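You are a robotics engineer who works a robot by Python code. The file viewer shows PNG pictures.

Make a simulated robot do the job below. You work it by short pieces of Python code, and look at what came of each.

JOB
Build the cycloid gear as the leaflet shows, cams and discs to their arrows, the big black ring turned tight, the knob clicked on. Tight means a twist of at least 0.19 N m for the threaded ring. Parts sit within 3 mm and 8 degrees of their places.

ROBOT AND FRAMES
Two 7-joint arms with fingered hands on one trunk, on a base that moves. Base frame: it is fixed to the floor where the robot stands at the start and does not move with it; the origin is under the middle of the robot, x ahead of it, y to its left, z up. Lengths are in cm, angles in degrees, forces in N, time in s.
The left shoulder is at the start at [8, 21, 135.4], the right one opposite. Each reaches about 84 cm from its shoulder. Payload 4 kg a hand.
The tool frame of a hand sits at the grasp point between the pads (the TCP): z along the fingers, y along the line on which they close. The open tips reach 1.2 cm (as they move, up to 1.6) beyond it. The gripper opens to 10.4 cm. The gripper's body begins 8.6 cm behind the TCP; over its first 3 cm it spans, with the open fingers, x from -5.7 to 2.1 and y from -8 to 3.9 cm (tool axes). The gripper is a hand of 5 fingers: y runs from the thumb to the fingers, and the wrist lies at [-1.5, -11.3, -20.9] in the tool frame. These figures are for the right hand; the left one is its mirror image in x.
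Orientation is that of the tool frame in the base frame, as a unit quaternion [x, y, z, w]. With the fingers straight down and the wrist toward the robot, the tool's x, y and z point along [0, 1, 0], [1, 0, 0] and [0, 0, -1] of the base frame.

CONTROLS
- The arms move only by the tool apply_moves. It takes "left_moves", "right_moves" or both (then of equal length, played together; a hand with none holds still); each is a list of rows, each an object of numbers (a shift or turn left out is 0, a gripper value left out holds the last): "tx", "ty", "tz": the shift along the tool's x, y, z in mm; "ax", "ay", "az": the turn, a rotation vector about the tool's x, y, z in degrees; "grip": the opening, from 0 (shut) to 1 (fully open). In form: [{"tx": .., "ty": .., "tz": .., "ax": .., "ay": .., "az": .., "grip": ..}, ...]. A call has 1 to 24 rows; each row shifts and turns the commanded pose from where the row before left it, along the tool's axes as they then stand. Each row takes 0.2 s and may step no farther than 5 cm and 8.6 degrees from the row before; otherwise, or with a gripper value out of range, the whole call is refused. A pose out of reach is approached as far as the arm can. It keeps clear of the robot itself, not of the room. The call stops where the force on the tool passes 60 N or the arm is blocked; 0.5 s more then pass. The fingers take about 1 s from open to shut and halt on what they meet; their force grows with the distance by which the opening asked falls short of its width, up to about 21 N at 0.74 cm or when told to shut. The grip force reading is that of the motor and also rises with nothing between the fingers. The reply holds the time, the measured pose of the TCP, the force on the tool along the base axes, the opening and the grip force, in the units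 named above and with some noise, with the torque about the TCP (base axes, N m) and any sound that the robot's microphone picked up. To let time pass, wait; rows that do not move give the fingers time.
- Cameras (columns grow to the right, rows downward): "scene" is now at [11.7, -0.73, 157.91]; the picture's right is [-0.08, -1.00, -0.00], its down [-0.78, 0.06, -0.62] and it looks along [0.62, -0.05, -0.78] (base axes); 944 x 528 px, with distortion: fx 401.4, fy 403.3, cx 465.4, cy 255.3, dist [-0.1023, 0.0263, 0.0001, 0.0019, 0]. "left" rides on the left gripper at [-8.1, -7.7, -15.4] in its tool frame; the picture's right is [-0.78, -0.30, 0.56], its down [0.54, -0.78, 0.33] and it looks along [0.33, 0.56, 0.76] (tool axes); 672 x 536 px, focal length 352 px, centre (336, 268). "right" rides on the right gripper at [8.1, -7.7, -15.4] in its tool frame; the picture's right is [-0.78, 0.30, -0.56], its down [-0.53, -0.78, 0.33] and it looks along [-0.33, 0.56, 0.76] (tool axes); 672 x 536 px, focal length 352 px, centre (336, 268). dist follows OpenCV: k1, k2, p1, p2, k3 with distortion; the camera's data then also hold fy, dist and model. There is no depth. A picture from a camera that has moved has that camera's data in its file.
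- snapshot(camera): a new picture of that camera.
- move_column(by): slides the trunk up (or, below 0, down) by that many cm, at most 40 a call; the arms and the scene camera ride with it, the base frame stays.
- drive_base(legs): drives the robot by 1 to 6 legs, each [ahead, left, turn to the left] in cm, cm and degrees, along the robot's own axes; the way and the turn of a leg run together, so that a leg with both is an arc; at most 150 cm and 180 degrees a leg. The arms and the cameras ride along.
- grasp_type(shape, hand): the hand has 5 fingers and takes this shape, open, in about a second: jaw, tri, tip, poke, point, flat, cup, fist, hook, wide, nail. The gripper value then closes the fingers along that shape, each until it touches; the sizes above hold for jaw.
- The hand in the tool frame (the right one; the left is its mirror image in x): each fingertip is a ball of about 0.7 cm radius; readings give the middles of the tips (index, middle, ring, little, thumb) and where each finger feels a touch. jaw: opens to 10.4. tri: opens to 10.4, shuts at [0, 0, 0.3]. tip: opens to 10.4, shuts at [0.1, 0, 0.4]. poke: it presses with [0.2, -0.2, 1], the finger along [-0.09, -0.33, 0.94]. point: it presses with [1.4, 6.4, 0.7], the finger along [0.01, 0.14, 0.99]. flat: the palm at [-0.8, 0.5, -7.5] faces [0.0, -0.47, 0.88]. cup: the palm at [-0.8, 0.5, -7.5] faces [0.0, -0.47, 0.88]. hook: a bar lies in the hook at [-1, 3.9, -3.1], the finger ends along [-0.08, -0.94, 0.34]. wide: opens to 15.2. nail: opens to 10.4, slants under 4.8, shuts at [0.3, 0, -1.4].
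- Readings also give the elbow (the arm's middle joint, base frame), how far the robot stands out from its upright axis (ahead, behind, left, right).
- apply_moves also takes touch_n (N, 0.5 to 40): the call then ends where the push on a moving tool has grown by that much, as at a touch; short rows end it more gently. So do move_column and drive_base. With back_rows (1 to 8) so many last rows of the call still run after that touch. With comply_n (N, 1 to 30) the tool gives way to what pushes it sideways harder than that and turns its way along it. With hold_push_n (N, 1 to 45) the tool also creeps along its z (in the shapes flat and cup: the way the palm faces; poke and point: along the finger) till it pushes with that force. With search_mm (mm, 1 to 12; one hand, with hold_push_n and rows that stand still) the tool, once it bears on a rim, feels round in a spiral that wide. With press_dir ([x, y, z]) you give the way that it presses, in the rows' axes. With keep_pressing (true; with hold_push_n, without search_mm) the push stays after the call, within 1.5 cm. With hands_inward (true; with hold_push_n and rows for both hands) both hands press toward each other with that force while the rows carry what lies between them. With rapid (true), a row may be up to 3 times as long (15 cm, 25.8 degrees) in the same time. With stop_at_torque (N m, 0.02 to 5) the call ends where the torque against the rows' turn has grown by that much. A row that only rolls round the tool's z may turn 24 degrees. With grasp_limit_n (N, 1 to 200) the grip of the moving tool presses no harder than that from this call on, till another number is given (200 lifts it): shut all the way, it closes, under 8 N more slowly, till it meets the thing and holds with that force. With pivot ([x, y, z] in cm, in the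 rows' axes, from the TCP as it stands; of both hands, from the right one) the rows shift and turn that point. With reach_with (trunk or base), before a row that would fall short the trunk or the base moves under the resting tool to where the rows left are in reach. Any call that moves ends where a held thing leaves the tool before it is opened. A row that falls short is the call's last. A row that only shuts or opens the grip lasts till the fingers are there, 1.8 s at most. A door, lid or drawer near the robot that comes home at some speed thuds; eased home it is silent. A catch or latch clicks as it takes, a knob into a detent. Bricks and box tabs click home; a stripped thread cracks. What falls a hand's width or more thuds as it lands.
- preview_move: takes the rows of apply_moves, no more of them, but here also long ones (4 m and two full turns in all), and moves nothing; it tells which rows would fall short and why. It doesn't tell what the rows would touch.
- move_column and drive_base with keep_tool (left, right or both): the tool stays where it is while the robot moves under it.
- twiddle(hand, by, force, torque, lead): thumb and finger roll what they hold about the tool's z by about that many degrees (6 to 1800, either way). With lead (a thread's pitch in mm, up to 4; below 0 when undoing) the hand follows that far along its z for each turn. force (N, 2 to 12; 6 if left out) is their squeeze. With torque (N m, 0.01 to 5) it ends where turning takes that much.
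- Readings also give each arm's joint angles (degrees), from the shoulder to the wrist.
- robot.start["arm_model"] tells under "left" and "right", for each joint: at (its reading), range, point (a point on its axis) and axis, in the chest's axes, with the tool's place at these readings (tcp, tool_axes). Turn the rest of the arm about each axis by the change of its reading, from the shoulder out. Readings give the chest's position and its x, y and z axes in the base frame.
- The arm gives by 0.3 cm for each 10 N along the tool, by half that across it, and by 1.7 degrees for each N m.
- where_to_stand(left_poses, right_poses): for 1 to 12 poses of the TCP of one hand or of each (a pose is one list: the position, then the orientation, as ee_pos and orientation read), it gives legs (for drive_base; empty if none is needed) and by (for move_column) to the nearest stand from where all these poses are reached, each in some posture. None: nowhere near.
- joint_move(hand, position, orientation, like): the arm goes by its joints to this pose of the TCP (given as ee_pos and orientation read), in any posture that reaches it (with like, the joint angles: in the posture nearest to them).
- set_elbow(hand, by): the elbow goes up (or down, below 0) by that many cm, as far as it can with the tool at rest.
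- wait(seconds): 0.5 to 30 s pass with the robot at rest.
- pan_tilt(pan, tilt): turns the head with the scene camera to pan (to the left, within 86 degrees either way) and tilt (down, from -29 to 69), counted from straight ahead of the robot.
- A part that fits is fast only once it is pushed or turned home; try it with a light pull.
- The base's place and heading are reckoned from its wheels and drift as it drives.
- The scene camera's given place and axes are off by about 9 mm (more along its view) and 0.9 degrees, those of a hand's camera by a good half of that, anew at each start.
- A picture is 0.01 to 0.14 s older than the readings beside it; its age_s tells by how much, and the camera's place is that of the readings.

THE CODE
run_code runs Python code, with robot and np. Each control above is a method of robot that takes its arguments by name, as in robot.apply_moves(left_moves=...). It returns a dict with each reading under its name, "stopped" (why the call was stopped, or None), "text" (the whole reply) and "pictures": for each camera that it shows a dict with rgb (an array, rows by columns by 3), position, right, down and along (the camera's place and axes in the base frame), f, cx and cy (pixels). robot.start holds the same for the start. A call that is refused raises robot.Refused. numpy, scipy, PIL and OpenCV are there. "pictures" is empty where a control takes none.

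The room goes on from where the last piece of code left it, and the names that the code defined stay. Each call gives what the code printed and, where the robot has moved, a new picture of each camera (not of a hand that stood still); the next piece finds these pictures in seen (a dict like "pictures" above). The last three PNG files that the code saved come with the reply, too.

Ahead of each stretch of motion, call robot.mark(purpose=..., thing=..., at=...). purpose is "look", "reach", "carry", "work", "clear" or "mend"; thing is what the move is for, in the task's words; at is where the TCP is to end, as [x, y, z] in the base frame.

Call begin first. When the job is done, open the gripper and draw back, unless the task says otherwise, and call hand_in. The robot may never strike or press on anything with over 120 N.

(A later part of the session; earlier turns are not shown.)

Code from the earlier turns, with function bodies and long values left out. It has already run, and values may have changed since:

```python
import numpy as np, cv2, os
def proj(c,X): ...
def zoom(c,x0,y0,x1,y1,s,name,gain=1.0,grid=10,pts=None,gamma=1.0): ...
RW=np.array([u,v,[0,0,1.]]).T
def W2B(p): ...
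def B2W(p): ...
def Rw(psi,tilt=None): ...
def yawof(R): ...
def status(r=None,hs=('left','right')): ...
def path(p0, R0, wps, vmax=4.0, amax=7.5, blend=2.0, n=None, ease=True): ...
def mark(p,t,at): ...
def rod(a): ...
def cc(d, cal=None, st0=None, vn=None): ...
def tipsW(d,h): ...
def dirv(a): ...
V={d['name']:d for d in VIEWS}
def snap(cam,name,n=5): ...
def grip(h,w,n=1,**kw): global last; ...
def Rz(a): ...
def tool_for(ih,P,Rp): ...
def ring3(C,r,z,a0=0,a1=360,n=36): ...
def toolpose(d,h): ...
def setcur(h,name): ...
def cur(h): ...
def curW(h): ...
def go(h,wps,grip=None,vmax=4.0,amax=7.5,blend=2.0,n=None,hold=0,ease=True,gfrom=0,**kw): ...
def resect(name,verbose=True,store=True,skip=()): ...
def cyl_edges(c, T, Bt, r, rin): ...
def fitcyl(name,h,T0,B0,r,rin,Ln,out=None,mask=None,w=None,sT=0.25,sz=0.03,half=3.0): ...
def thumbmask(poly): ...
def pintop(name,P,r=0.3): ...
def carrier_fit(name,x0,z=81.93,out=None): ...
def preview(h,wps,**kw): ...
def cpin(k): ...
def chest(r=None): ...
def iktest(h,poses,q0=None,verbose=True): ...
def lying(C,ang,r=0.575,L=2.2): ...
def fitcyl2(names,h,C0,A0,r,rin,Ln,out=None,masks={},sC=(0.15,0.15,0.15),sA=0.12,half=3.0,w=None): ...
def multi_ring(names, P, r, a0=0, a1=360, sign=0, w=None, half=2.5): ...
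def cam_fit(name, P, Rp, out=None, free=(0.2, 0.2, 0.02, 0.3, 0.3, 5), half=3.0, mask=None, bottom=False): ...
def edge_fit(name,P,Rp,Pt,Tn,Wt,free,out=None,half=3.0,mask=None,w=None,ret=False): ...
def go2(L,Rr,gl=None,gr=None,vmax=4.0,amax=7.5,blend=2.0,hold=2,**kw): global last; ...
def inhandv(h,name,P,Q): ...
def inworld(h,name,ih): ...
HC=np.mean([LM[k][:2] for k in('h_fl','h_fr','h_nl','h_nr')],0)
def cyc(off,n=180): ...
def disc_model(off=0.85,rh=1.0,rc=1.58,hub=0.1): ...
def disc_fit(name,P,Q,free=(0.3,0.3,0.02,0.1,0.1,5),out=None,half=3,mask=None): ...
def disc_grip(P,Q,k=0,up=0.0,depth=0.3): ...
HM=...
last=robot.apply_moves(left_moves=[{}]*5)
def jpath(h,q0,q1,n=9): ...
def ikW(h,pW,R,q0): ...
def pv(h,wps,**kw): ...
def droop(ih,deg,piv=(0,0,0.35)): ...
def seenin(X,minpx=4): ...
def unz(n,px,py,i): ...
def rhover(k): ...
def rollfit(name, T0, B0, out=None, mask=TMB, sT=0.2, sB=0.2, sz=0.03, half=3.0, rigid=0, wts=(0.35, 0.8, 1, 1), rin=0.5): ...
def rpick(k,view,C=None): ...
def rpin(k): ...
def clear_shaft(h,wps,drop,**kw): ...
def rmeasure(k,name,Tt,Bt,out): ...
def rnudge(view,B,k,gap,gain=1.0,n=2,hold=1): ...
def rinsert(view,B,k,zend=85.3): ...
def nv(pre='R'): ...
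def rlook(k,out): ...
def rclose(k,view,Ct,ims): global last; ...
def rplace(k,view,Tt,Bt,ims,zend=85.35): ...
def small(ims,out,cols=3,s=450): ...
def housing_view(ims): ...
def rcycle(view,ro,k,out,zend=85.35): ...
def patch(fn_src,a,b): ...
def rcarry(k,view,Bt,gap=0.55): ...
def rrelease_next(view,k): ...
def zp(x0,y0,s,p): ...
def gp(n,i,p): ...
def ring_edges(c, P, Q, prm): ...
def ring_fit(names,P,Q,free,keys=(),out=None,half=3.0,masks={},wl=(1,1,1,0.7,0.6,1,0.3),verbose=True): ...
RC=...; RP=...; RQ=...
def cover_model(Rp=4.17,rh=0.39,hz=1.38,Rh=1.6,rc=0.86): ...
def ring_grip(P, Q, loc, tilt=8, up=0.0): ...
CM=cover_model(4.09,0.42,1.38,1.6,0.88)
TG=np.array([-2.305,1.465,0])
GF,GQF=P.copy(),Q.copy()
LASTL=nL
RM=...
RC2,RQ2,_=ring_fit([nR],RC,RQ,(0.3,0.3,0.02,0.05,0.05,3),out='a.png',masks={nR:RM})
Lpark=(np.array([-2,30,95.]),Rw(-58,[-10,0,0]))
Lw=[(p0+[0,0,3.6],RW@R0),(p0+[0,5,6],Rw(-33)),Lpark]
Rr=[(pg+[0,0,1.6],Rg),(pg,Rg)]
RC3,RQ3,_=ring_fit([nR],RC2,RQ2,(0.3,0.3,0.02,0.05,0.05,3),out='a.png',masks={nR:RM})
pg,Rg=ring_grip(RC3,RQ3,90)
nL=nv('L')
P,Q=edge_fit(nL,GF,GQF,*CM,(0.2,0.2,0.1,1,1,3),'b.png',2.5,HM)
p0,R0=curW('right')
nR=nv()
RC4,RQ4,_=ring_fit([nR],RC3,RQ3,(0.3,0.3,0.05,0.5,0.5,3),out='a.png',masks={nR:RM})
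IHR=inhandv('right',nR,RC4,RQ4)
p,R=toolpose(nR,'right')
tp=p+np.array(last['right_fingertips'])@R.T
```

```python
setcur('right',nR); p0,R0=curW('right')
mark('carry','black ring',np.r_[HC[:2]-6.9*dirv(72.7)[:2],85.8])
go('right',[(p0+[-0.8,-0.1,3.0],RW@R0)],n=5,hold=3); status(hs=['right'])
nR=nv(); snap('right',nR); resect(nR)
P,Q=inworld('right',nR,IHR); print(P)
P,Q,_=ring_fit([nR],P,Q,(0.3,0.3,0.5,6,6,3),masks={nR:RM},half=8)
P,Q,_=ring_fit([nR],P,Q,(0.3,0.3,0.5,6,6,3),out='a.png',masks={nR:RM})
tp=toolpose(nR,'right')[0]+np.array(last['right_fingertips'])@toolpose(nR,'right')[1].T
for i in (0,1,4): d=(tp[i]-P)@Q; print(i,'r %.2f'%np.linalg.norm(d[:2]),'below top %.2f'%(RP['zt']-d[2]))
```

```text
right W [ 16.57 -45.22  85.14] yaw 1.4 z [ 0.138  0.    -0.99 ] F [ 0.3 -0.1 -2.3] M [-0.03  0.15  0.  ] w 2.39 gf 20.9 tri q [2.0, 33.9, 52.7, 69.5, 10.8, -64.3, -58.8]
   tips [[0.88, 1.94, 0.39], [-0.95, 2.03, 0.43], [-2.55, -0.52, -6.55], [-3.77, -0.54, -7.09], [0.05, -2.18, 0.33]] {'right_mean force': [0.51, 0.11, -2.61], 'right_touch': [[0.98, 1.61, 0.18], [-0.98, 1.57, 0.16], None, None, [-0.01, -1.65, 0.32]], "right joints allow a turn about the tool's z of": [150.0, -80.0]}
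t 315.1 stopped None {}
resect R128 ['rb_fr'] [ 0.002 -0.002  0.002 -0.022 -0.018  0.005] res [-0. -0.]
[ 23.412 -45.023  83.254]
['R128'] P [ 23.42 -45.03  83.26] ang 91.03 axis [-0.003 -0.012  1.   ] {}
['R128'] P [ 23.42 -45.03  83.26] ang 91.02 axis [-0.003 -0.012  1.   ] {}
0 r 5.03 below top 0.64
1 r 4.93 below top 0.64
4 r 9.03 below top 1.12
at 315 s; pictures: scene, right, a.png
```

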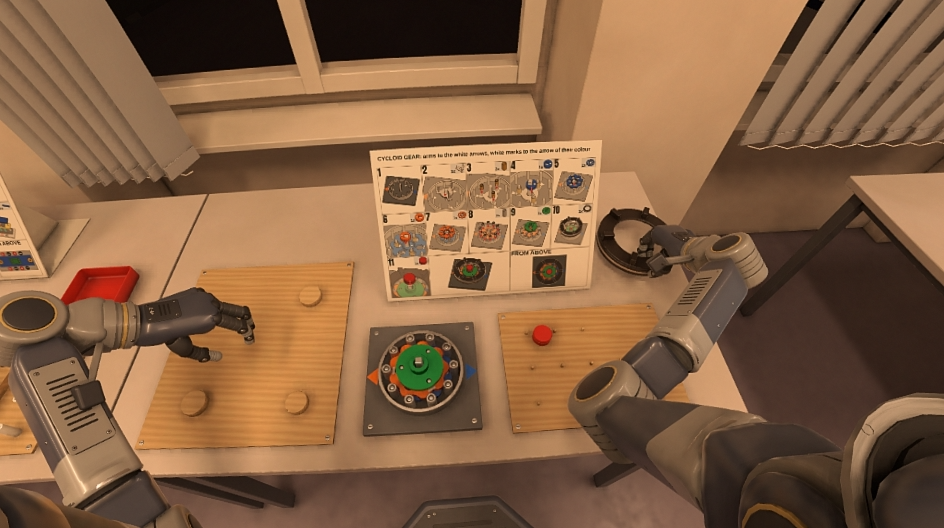

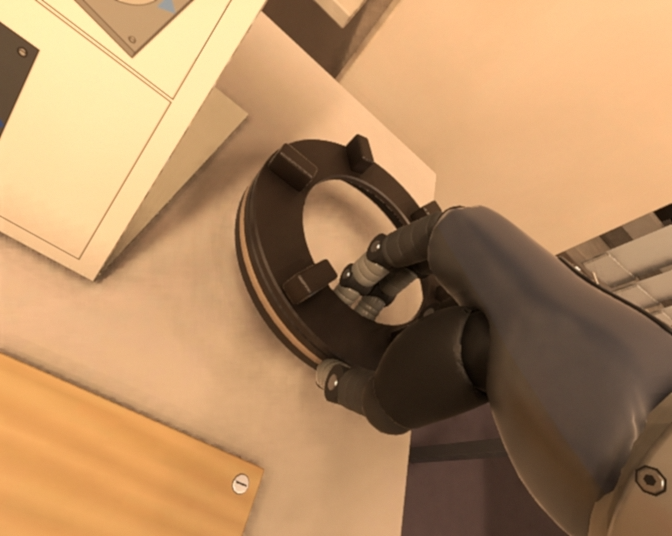

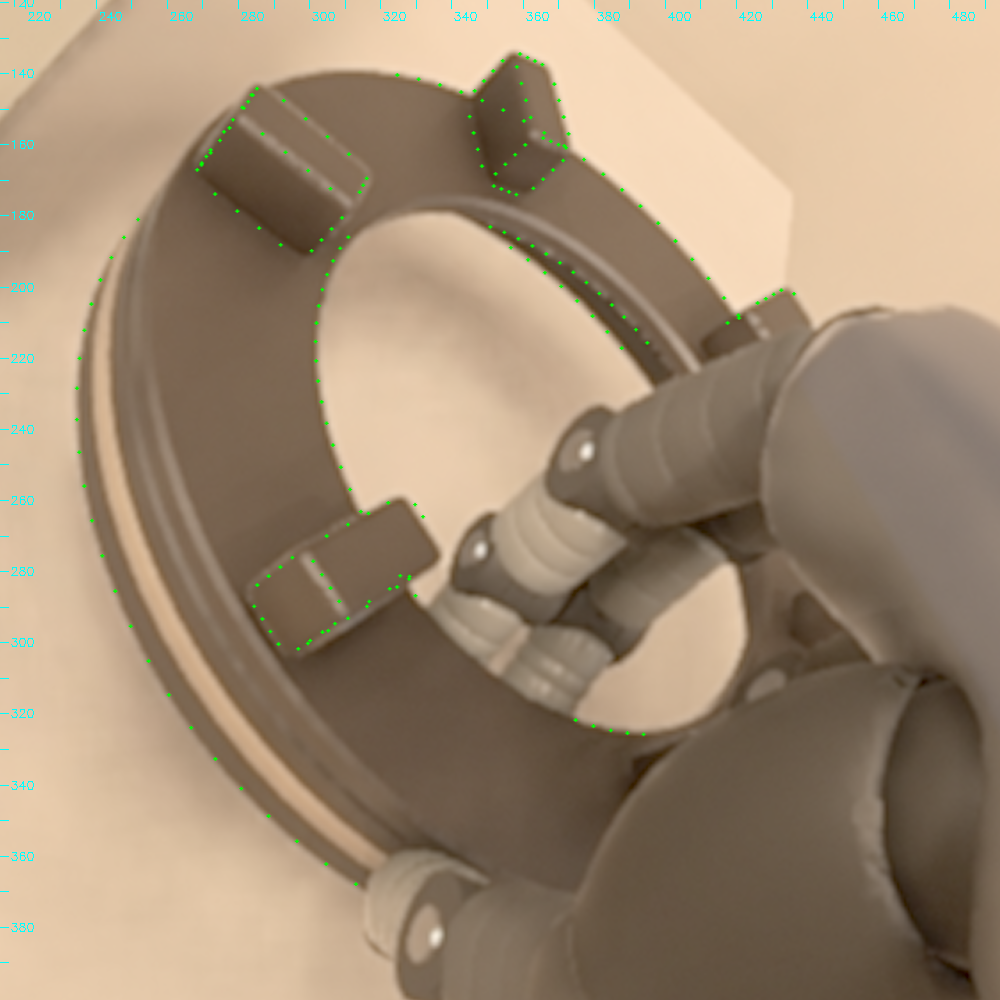

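```python
IHR=inhandv('right',nR,P,Q); setcur('right',nR)
RA=90.72; HCz=np.r_[HC[:2],0]
tf=lambda c,a=RA: tool_for(IHR,np.array(c,float),Rz(a))
wps=[tf([13,-45,86.3]),tf([4,-38,88.3]),tf([0,-15,89.4]),tf(HCz+[0.1,-0.6,89.4]),tf(HCz+[0,0,87.2]),tf(HCz+[0,0,84.35])]
t,n=pv('right',wps,vmax=3.3,blend=2.0); print(t,n)
p0,R0=cur('right'); ps=path(p0,R0,[(W2B(p),R) for p,R in wps],vmax=3.3,blend=2.0)
print(np.array([B2W(p)+RW.T@R@IHR[0] for p,R in ps]).round(1))
if 'every row is in reach' in t and n<=24:
    go('right',wps,vmax=3.3,blend=2.0); 
    if not last['stopped']: go('right',[wps[-1]],n=2,ease=False)
    status(hs=['right'])
    nR=nv(); snap('right',nR); resect(nR); nL=nv('L'); snap('left',nL); resect(nL)
    P,Q=inworld('right',nR,IHR); print(P-HCz,Q[:,2])
    P,Q,_=ring_fit([nR],P,Q,(0.1,0.1,0.1,1,1,1),out='a.png',masks={nR:RM})
    P2,Q2,_=ring_fit([nL],P,Q,(0.2,0.2,0.1,1,1,1),out='b.png')
```

```text
every row is in reach 22
[[ 22.  -45.   83.7]
 [ 18.9 -45.   84.6]
 [ 15.9 -45.   85.5]
 [ 12.9 -44.6  86.3]
 [ 10.3 -42.9  86.9]
 [  7.8 -41.   87.5]
 [  5.3 -39.   88. ]
 [  3.8 -36.5  88.4]
 [  3.2 -33.3  88.5]
 [  2.6 -30.1  88.7]
 [  2.1 -27.   88.8]
 [  1.5 -23.8  89. ]
 [  1.  -20.6  89.1]
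 [  0.4 -17.5  89.3]
 [ -0.1 -14.3  89.4]
 [ -0.5 -11.1  89.4]
 [ -1.   -7.9  89.4]
 [ -1.4  -4.7  89.4]
 [ -1.9  -1.5  89.4]
 [ -2.2   0.9  88.4]
 [ -2.3   1.5  85.5]
 [ -2.3   1.5  84.4]]
right W [-8.96  1.4  86.27] yaw 1.5 z [ 0.131 -0.01  -0.991] F [-0.3  0.7 -2.5] M [0.   0.19 0.01] w 2.4 gf 20.9 tri q [-24.2, -0.6, -43.6, 102.1, -41.6, -83.7, 65.2]
   tips [[0.86, 1.94, 0.46], [-0.86, 1.89, 0.35], [-2.55, -0.52, -6.55], [-3.77, -0.54, -7.09], [0.12, -2.1, 0.24]] {'right_touch': [[1.05, 1.72, 0.06], [-1.02, 1.56, 0.12], None, None, [0.05, -1.6, 0.3]], "right joints allow a turn about the tool's z of": [40.0, -280.0]}
t 321.2 stopped None {}
resect R129 ['h_nl', 'h_nr', 'rb_nl'] [-0.009  0.001  0.005  0.012  0.059 -0.041] res [-0.  -0.1  0.1  0.2 -0.1 -0. ]
resect L130 ['h_nl', 'lb_nr'] [-0.011 -0.013  0.007 -0.06   0.084  0.056] res [ 0.   0.1 -0.1  0.1]
[ 0.223  0.029 84.163] [0.005 0.002 1.   ]
['R129'] P [-2.02  1.35 84.42] ang 89.04 axis [-0.028  0.     1.   ] {}
['L130'] P [-2.01  1.33 84.5 ] ang 89.09 axis [-0.037  0.007  0.999] {}
at 321 s; pictures: scene, right, a.png, b.png
```

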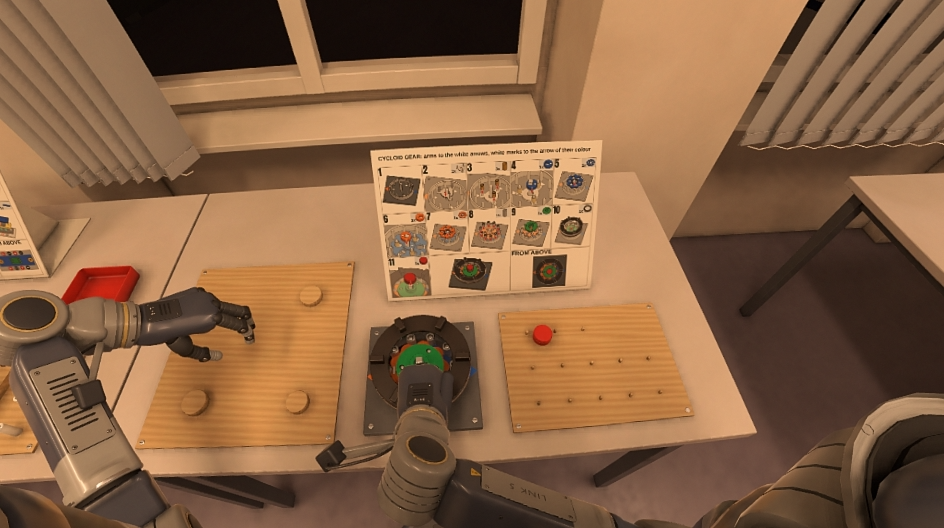

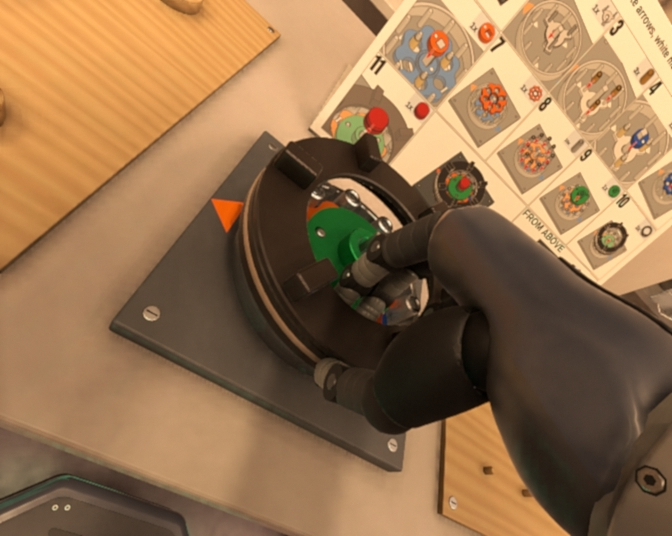

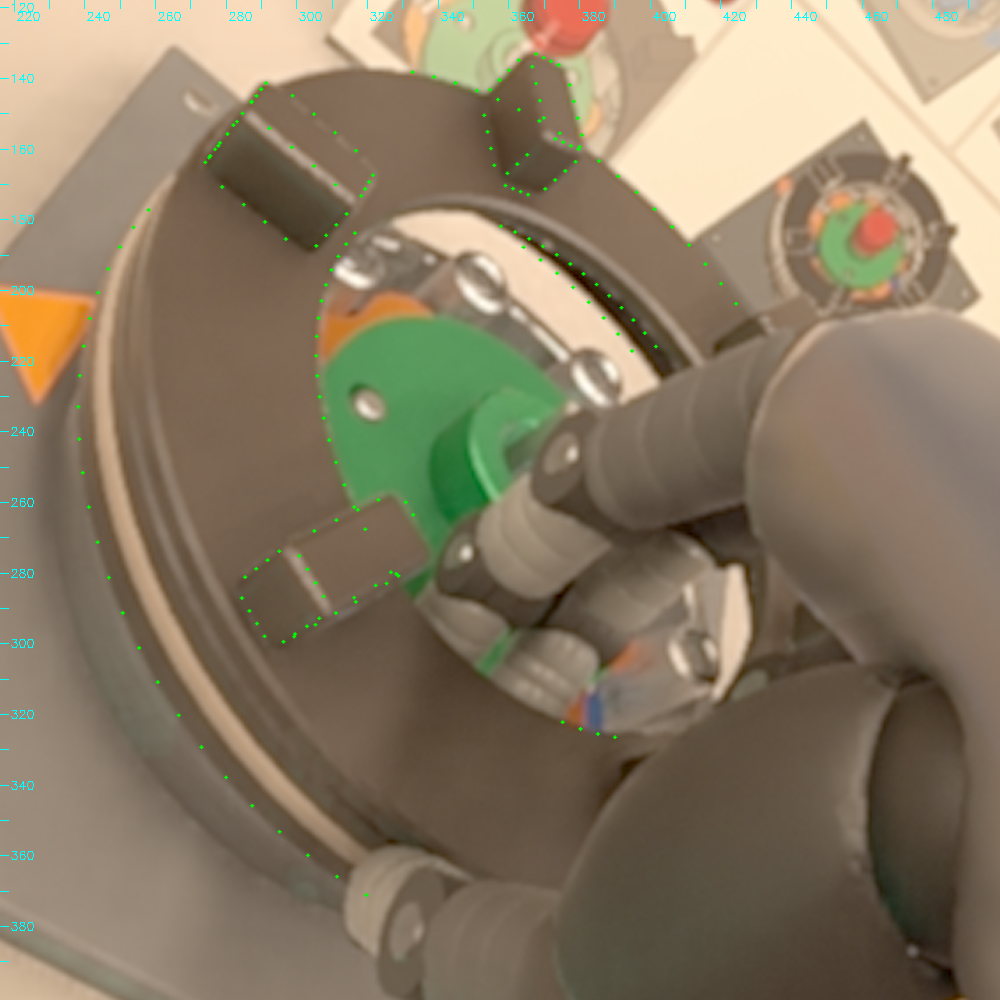

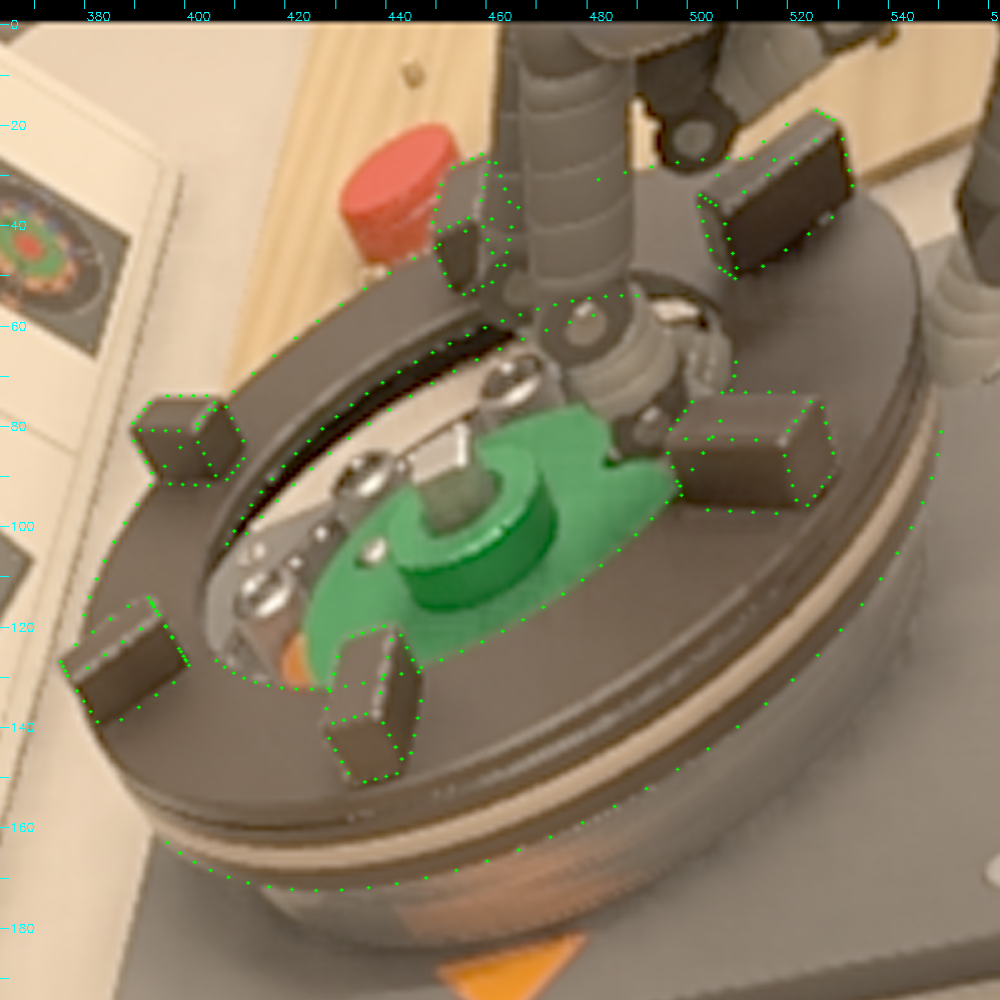

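```python
RM2=thumbmask([(330,285),(345,250),(378,228),(440,203),(672,203),(672,536),(380,536),(305,400),(310,355),(345,355),(378,345),(400,322),(355,318),(333,300)])
LM2=thumbmask([(460,0),(672,0),(672,75),(545,75),(545,25),(500,28),(500,60),(510,72),(495,88),(480,88),(468,65),(460,50)])
def ring_both(P,Q,out=None,free=(0.2,0.2,0.2,2,2,2)):
    global nR,nL
    nR=nv(); snap('right',nR); resect(nR,verbose=False); nL=nv('L'); snap('left',nL); resect(nL,verbose=False)
    for half in (4,2.5):
        P,Q,_=ring_fit([nR,nL],P,Q,free,out=out,masks={nR:RM2,nL:LM2},half=half,verbose=False)
    print('ring',(P-HCz).round(3),'ang %.1f'%np.degrees(np.arctan2(Q[1,0],Q[0,0])),'axis',Q[:,2].round(3))
    return P,Q
P,Q=ring_both(P,Q,'a.png')
p,R=toolpose(nR,'right'); tp=p+np.array(last['right_fingertips'])@R.T
for i in (0,1,4): d=(tp[i]-P)@Q; print(i,'r %.2f'%np.linalg.norm(d[:2]),'below top %.2f'%(RP['zt']-d[2]),tp[i].round(2))
IHR=inhandv('right',nR,P,Q); setcur('right',nR)
Qt=rod([0,1.0,0])@Rz(89.0); print(Qt[:,2])
pT,RT=tool_for(IHR,HCz+[0,0,83.85],Qt); print(pT-p,yawof(RT))
go('right',[(pT,RT)],n=3,hold=2,touch_n=2.5); status(hs=['right'])
P,Q=ring_both(*inworld('right',nR,IHR) if False else (HCz+[0,0,83.85],Qt),'b.png')
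p,R=toolpose(nR,'right'); tp=p+np.array(last['right_fingertips'])@R.T
for i in (0,1,4): d=(tp[i]-P)@Q; print(i,'r %.2f'%np.linalg.norm(d[:2]),'below top %.2f'%(RP['zt']-d[2]),tp[i].round(2))
```

```text
ring [ 0.264 -0.156 84.489] ang 89.0 axis [-0.031  0.011  0.999]
0 r 5.03 below top 0.85 [-7.02  2.31 85.97]
1 r 5.01 below top 0.74 [-7.04  0.59 86.1 ]
4 r 8.96 below top 1.03 [-11.03   1.47  85.67]
[0.017 0.    1.   ]
[-0.173  0.138 -0.303] 1.3120700742345066
right W [-9.34  1.4  85.95] yaw 1.3 z [ 0.083  0.    -0.997] F [ 0.1 -0.  -2. ] M [-0.06  0.22 -0.01] w 2.36 gf 21.1 tri q [-23.6, -0.1, -43.1, 102.5, -38.1, -84.4, 64.1]
   tips [[0.86, 1.94, 0.46], [-0.86, 1.89, 0.35], [-2.55, -0.52, -6.55], [-3.77, -0.54, -7.09], [0.07, -2.05, 0.32]] {'right_mean force': [-0.1, -0.39, -2.12], 'right_touch': [[1.07, 1.68, 0.08], [-1.03, 1.67, 0.13], None, None, [0.0, -1.64, 0.25]], "right joints allow a turn about the tool's z of": [40.0, -270.0]}
t 322.4 stopped None {}
ring [-0.054 -0.012 84.032] ang 90.0 axis [0.005 0.021 1.   ]
0 r 5.05 below top 0.85 [-7.31  2.38 85.68]
1 r 5.05 below top 0.77 [-7.33  0.66 85.79]
4 r 8.93 below top 1.08 [-11.28   1.5   85.49]
at 322 s; pictures: scene, a.png, b.png
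```

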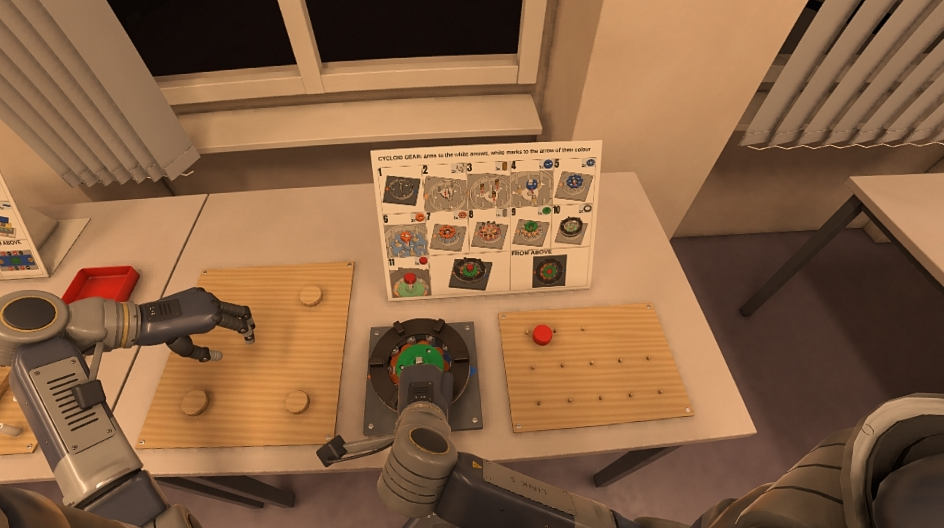

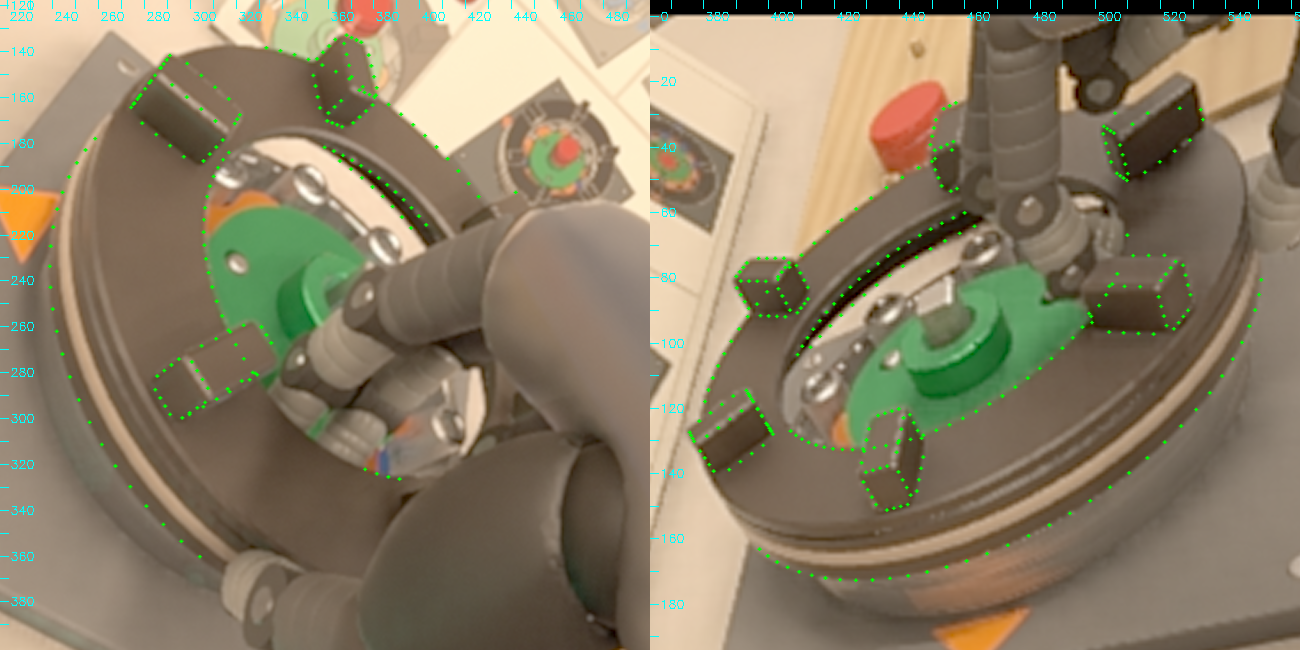

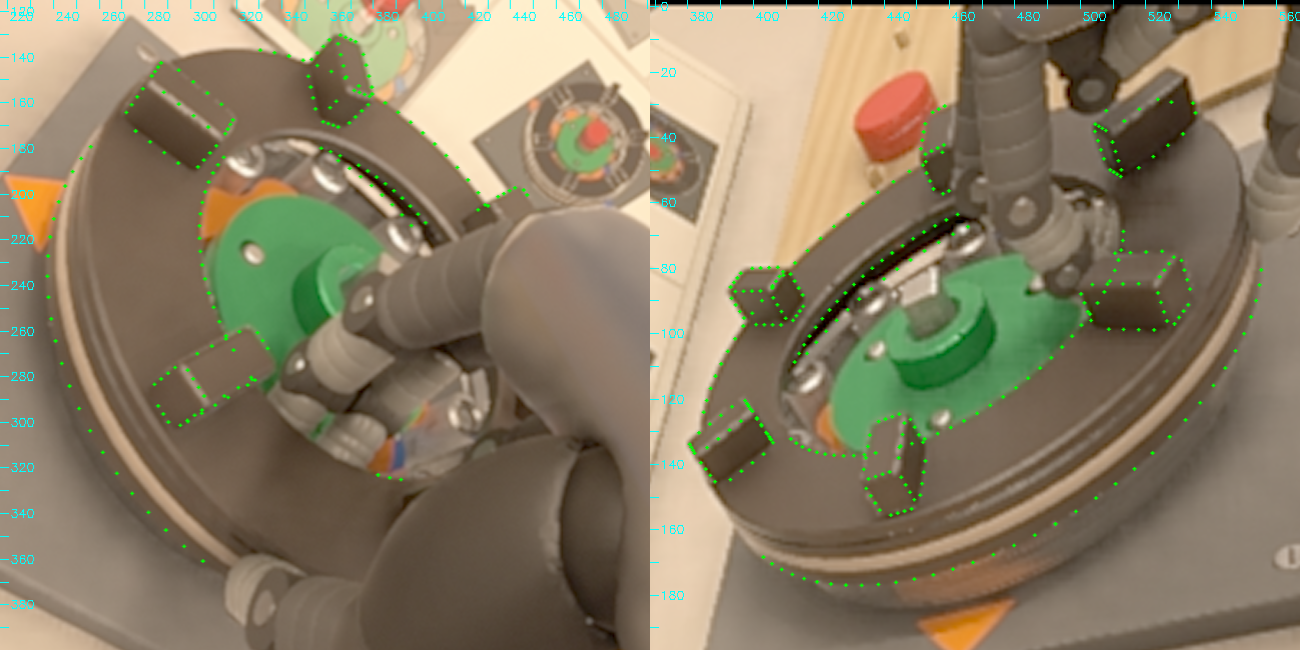

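```python
IHR=inhandv('right',nR,P,Q); setcur('right',nR)
Qt=rod([0,1.1,0])@Rz(90.0)
pT,RT=tool_for(IHR,HCz+[0.02,0,83.45],Qt); pA,RA_=tool_for(IHR,HCz+[0.02,0,83.85],Qt)
go('right',[(pA,RA_)],n=2,ease=False)
go('right',[(pT,RT)],n=4,ease=False,touch_n=2.0); status(hs=['right'])
P,Q=ring_both(HCz+[0,0,83.6],Qt,'b.png')
p,R=toolpose(nR,'right'); tp=p+np.array(last['right_fingertips'])@R.T
for i in (0,1,4): d=(tp[i]-P)@Q; print(i,'r %.2f'%np.linalg.norm(d[:2]),'below top %.2f'%(RP['zt']-d[2]),tp[i].round(2))
```

```text
right W [-9.21  1.51 85.93] yaw 1.3 z [ 0.075  0.02  -0.997] F [-0.2  0.1 -1.7] M [-0.01  0.12 -0.03] w 2.43 gf 21.3 tri q [-23.0, -0.7, -42.4, 103.1, -37.3, -83.1, 63.7]
   tips [[0.86, 1.94, 0.46], [-0.86, 1.89, 0.35], [-2.55, -0.52, -6.55], [-3.77, -0.54, -7.09], [0.0, -2.0, 0.3]] {'right_touch': [[0.97, 1.62, 0.04], [-1.02, 1.56, 0.17], None, None, [-0.03, -1.62, 0.26]], "right joints allow a turn about the tool's z of": [40.0, -270.0]}
t 324.1 stopped stopped in row 2 (right hand): the force on the tool changed by as much as was asked; the commanded pose now lies on the row's line, as far along as the tool got {'stopped in row 2 (right hand)': "the force on the tool changed by as much as was asked; the commanded pose now lies on the row's line, as far along as the tool got"}
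ring [ 0.061  0.114 84.108] ang 91.6 axis [-0.005  0.027  1.   ]
0 r 5.04 below top 0.87 [-7.22  2.39 85.68]
1 r 5.09 below top 0.84 [-7.24  0.66 85.76]
4 r 8.90 below top 1.03 [-11.14   1.44  85.53]
at 324 s; pictures: scene, b.png
```

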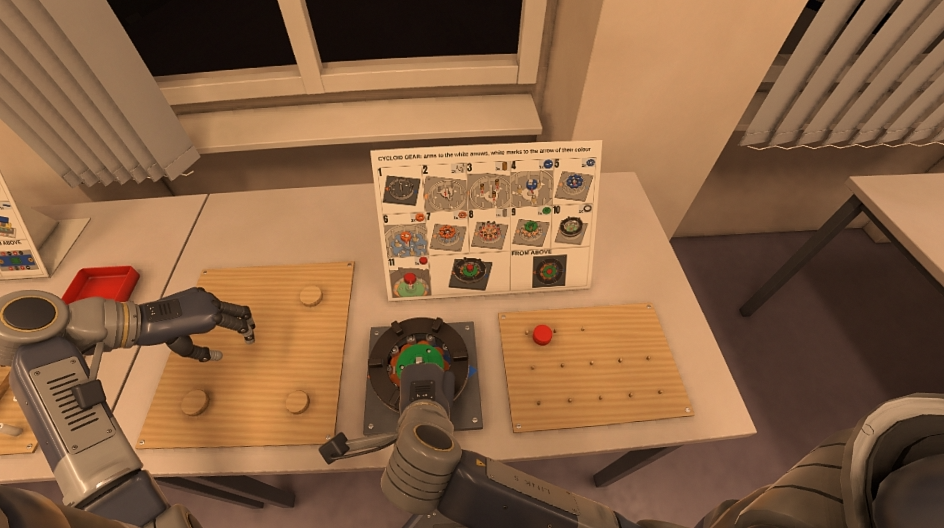

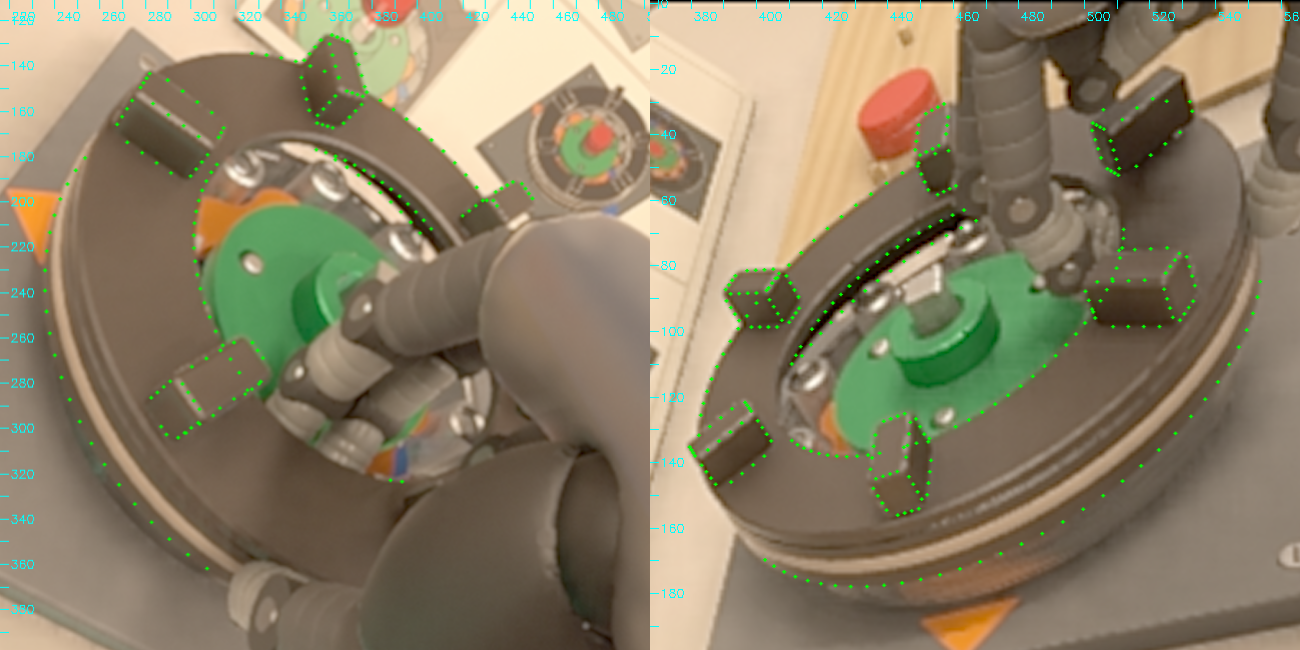

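```python
wallpts=np.concatenate([ring3(HC[:2],7.4,83.5,0,360,90),ring3(HC[:2],7.4,81.33,0,360,90)])
zoom(V[nL],365,10,565,200,6,'a.png',gamma=0.5,pts=proj(cc(nL),wallpts))
zoom(V[nR],205,120,465,400,4.3,'b.png',gamma=0.5,pts=proj(cc(nR),wallpts))
zoom(V['L126'],395,50,560,200,7,'c.png',gamma=0.6,pts=proj(cc('L126'),wallpts))
print(last['text'][-900:])
```

```text
, 0.11, -0.03]
right_gripper_width: 2.43
right_finger_force: 21.3
right_shape: tri
right_fingertips: [[0.86, 1.94, 0.46], [-0.86, 1.89, 0.35], [-2.55, -0.52, -6.55], [-3.77, -0.54, -7.09], [0.0, -2.0, 0.3]]
right_touch: [[0.97, 1.62, 0.04], [-1.02, 1.56, 0.17], -, -, [-0.03, -1.62, 0.26]]
right_joint angles: [-23.0, -0.7, -42.4, 103.1, -37.3, -83.1, 63.7]
right_elbow: [56.88, -38.91, 97.65]
right joints allow a turn about the tool's z of: [40.0, -270.0]
trunk travel left (down, up): [-65.0, 19.0]
robot x, y, heading: [43.3, -19.1, 17.9]
stands out: [45.5, 27.0, 53.1, 29.6]
chest position: [43.45, -18.86, 127.6]
chest axes: [[0.9524, 0.3049, -0.0015], [-0.3049, 0.9524, -0.0011], [0.0011, 0.0015, 1.0]]
head pan, tilt: [-4.6, 51.5]
stopped in row 2 (right hand): the force on the tool changed by as much as was asked; the commanded pose now lies on the row's line, as far along as the tool got
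at 324 s; pictures: a.png, b.png, c.png
```

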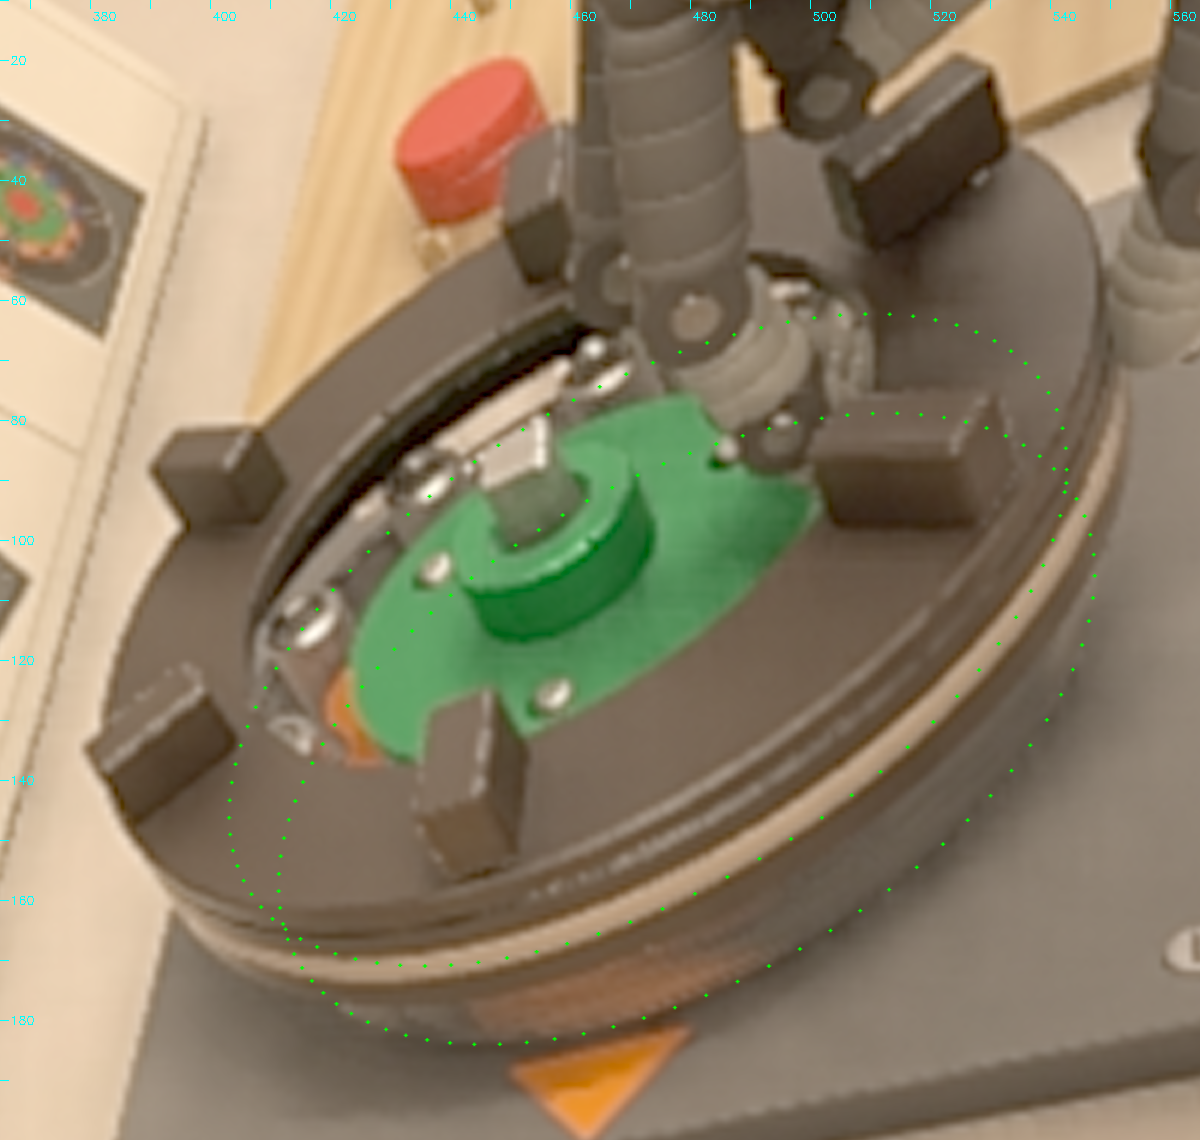

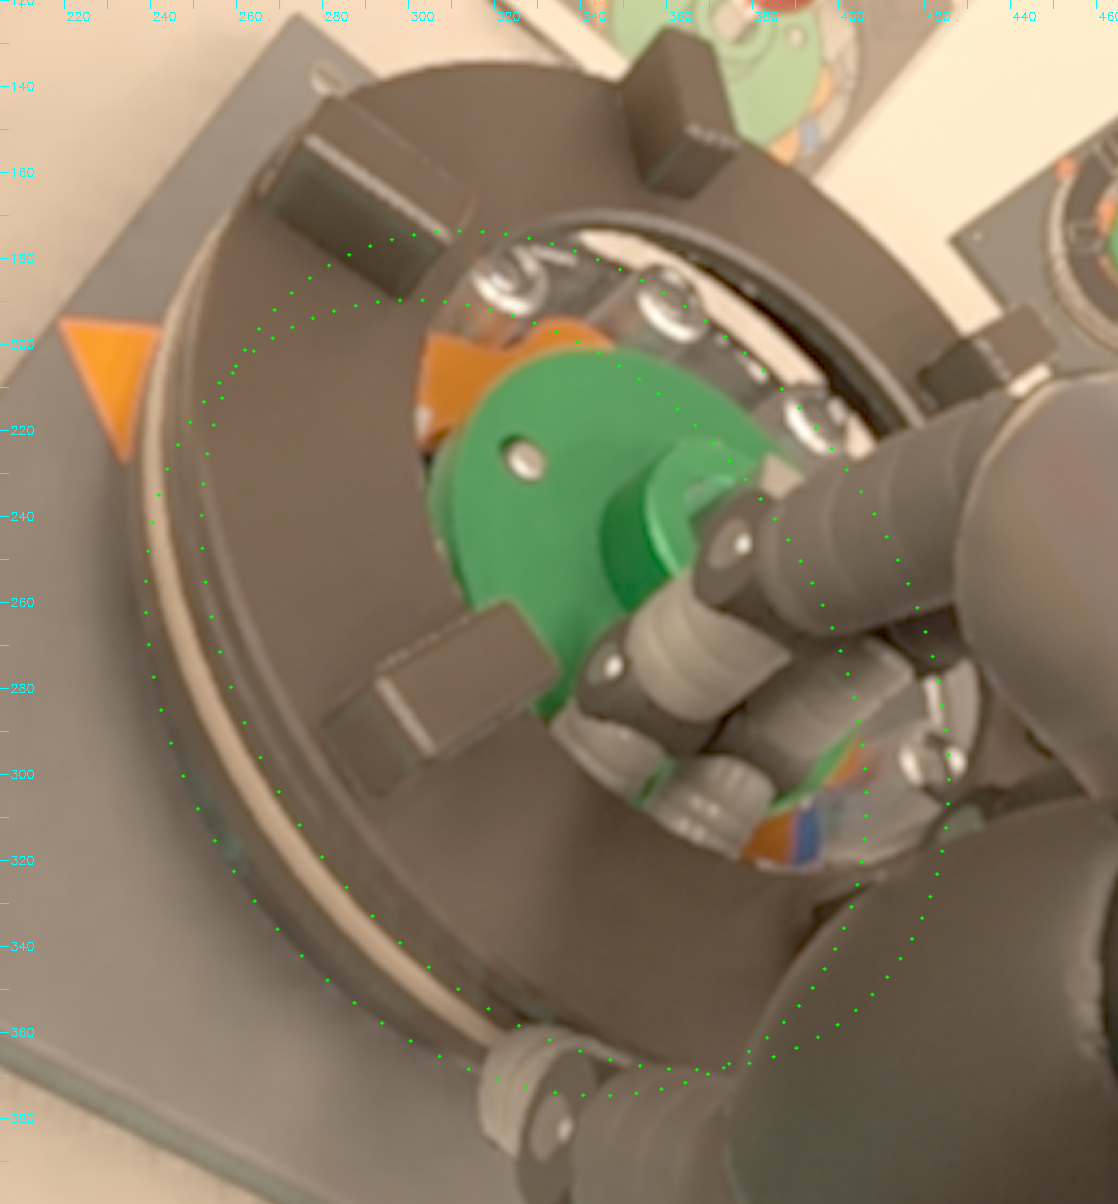

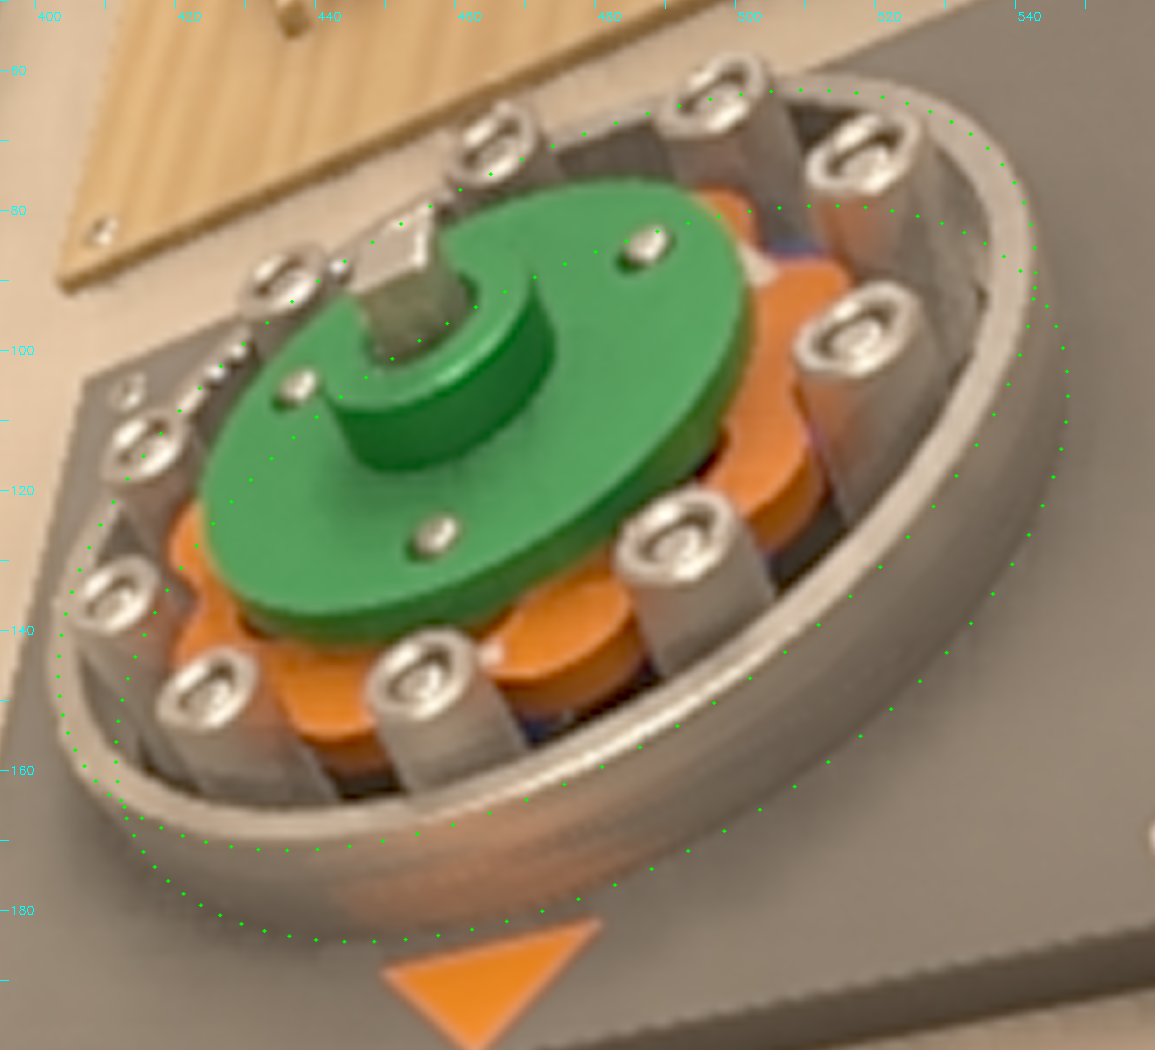

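```python
print(multi_ring(['L126','R117','L58','L50'],np.r_[HC[:2],83.7],7.4),multi_ring(['L126','R117','L58','L50'],np.r_[HC[:2],83.7],6.9))
mark('carry','black ring',curW('right')[0])
last=robot.wait(seconds=1.0); status(hs=['right'])
P,Q=ring_both(P,Q,'b.png')
p,R=toolpose(nR,'right'); tp=p+np.array(last['right_fingertips'])@R.T
for i in (0,1,4): d=(tp[i]-P)@Q; print(i,'r %.2f'%np.linalg.norm(d[:2]),'below top %.2f'%(RP['zt']-d[2]),tp[i].round(2))
```

```text
[-2.302  1.46  83.762  7.406] [-2.349  1.457 83.739  6.892]
right W [-9.14  1.49 85.93] yaw 1.3 z [ 0.075  0.02  -0.997] F [-0.2 -0.5 -1.1] M [-0.03  0.14  0.01] w 2.43 gf 21.0 tri q [-23.0, -0.7, -42.4, 103.1, -37.2, -83.1, 63.6]
   tips [[0.86, 1.94, 0.46], [-0.86, 1.89, 0.35], [-2.55, -0.52, -6.55], [-3.77, -0.54, -7.09], [0.0, -2.0, 0.3]] {'right_mean force': [-0.05, -0.04, -0.92], 'right_touch': [[1.03, 1.62, -0.03], [-0.95, 1.6, 0.1], None, None, [0.01, -1.58, 0.27]]}
t 325.1 stopped None {}
ring [ 0.12   0.103 84.118] ang 91.6 axis [-0.002  0.027  1.   ]
0 r 5.02 below top 0.89 [-7.15  2.37 85.69]
1 r 5.08 below top 0.86 [-7.16  0.65 85.76]
4 r 8.89 below top 1.06 [-11.07   1.43  85.54]
at 325 s; pictures: scene, b.png
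```

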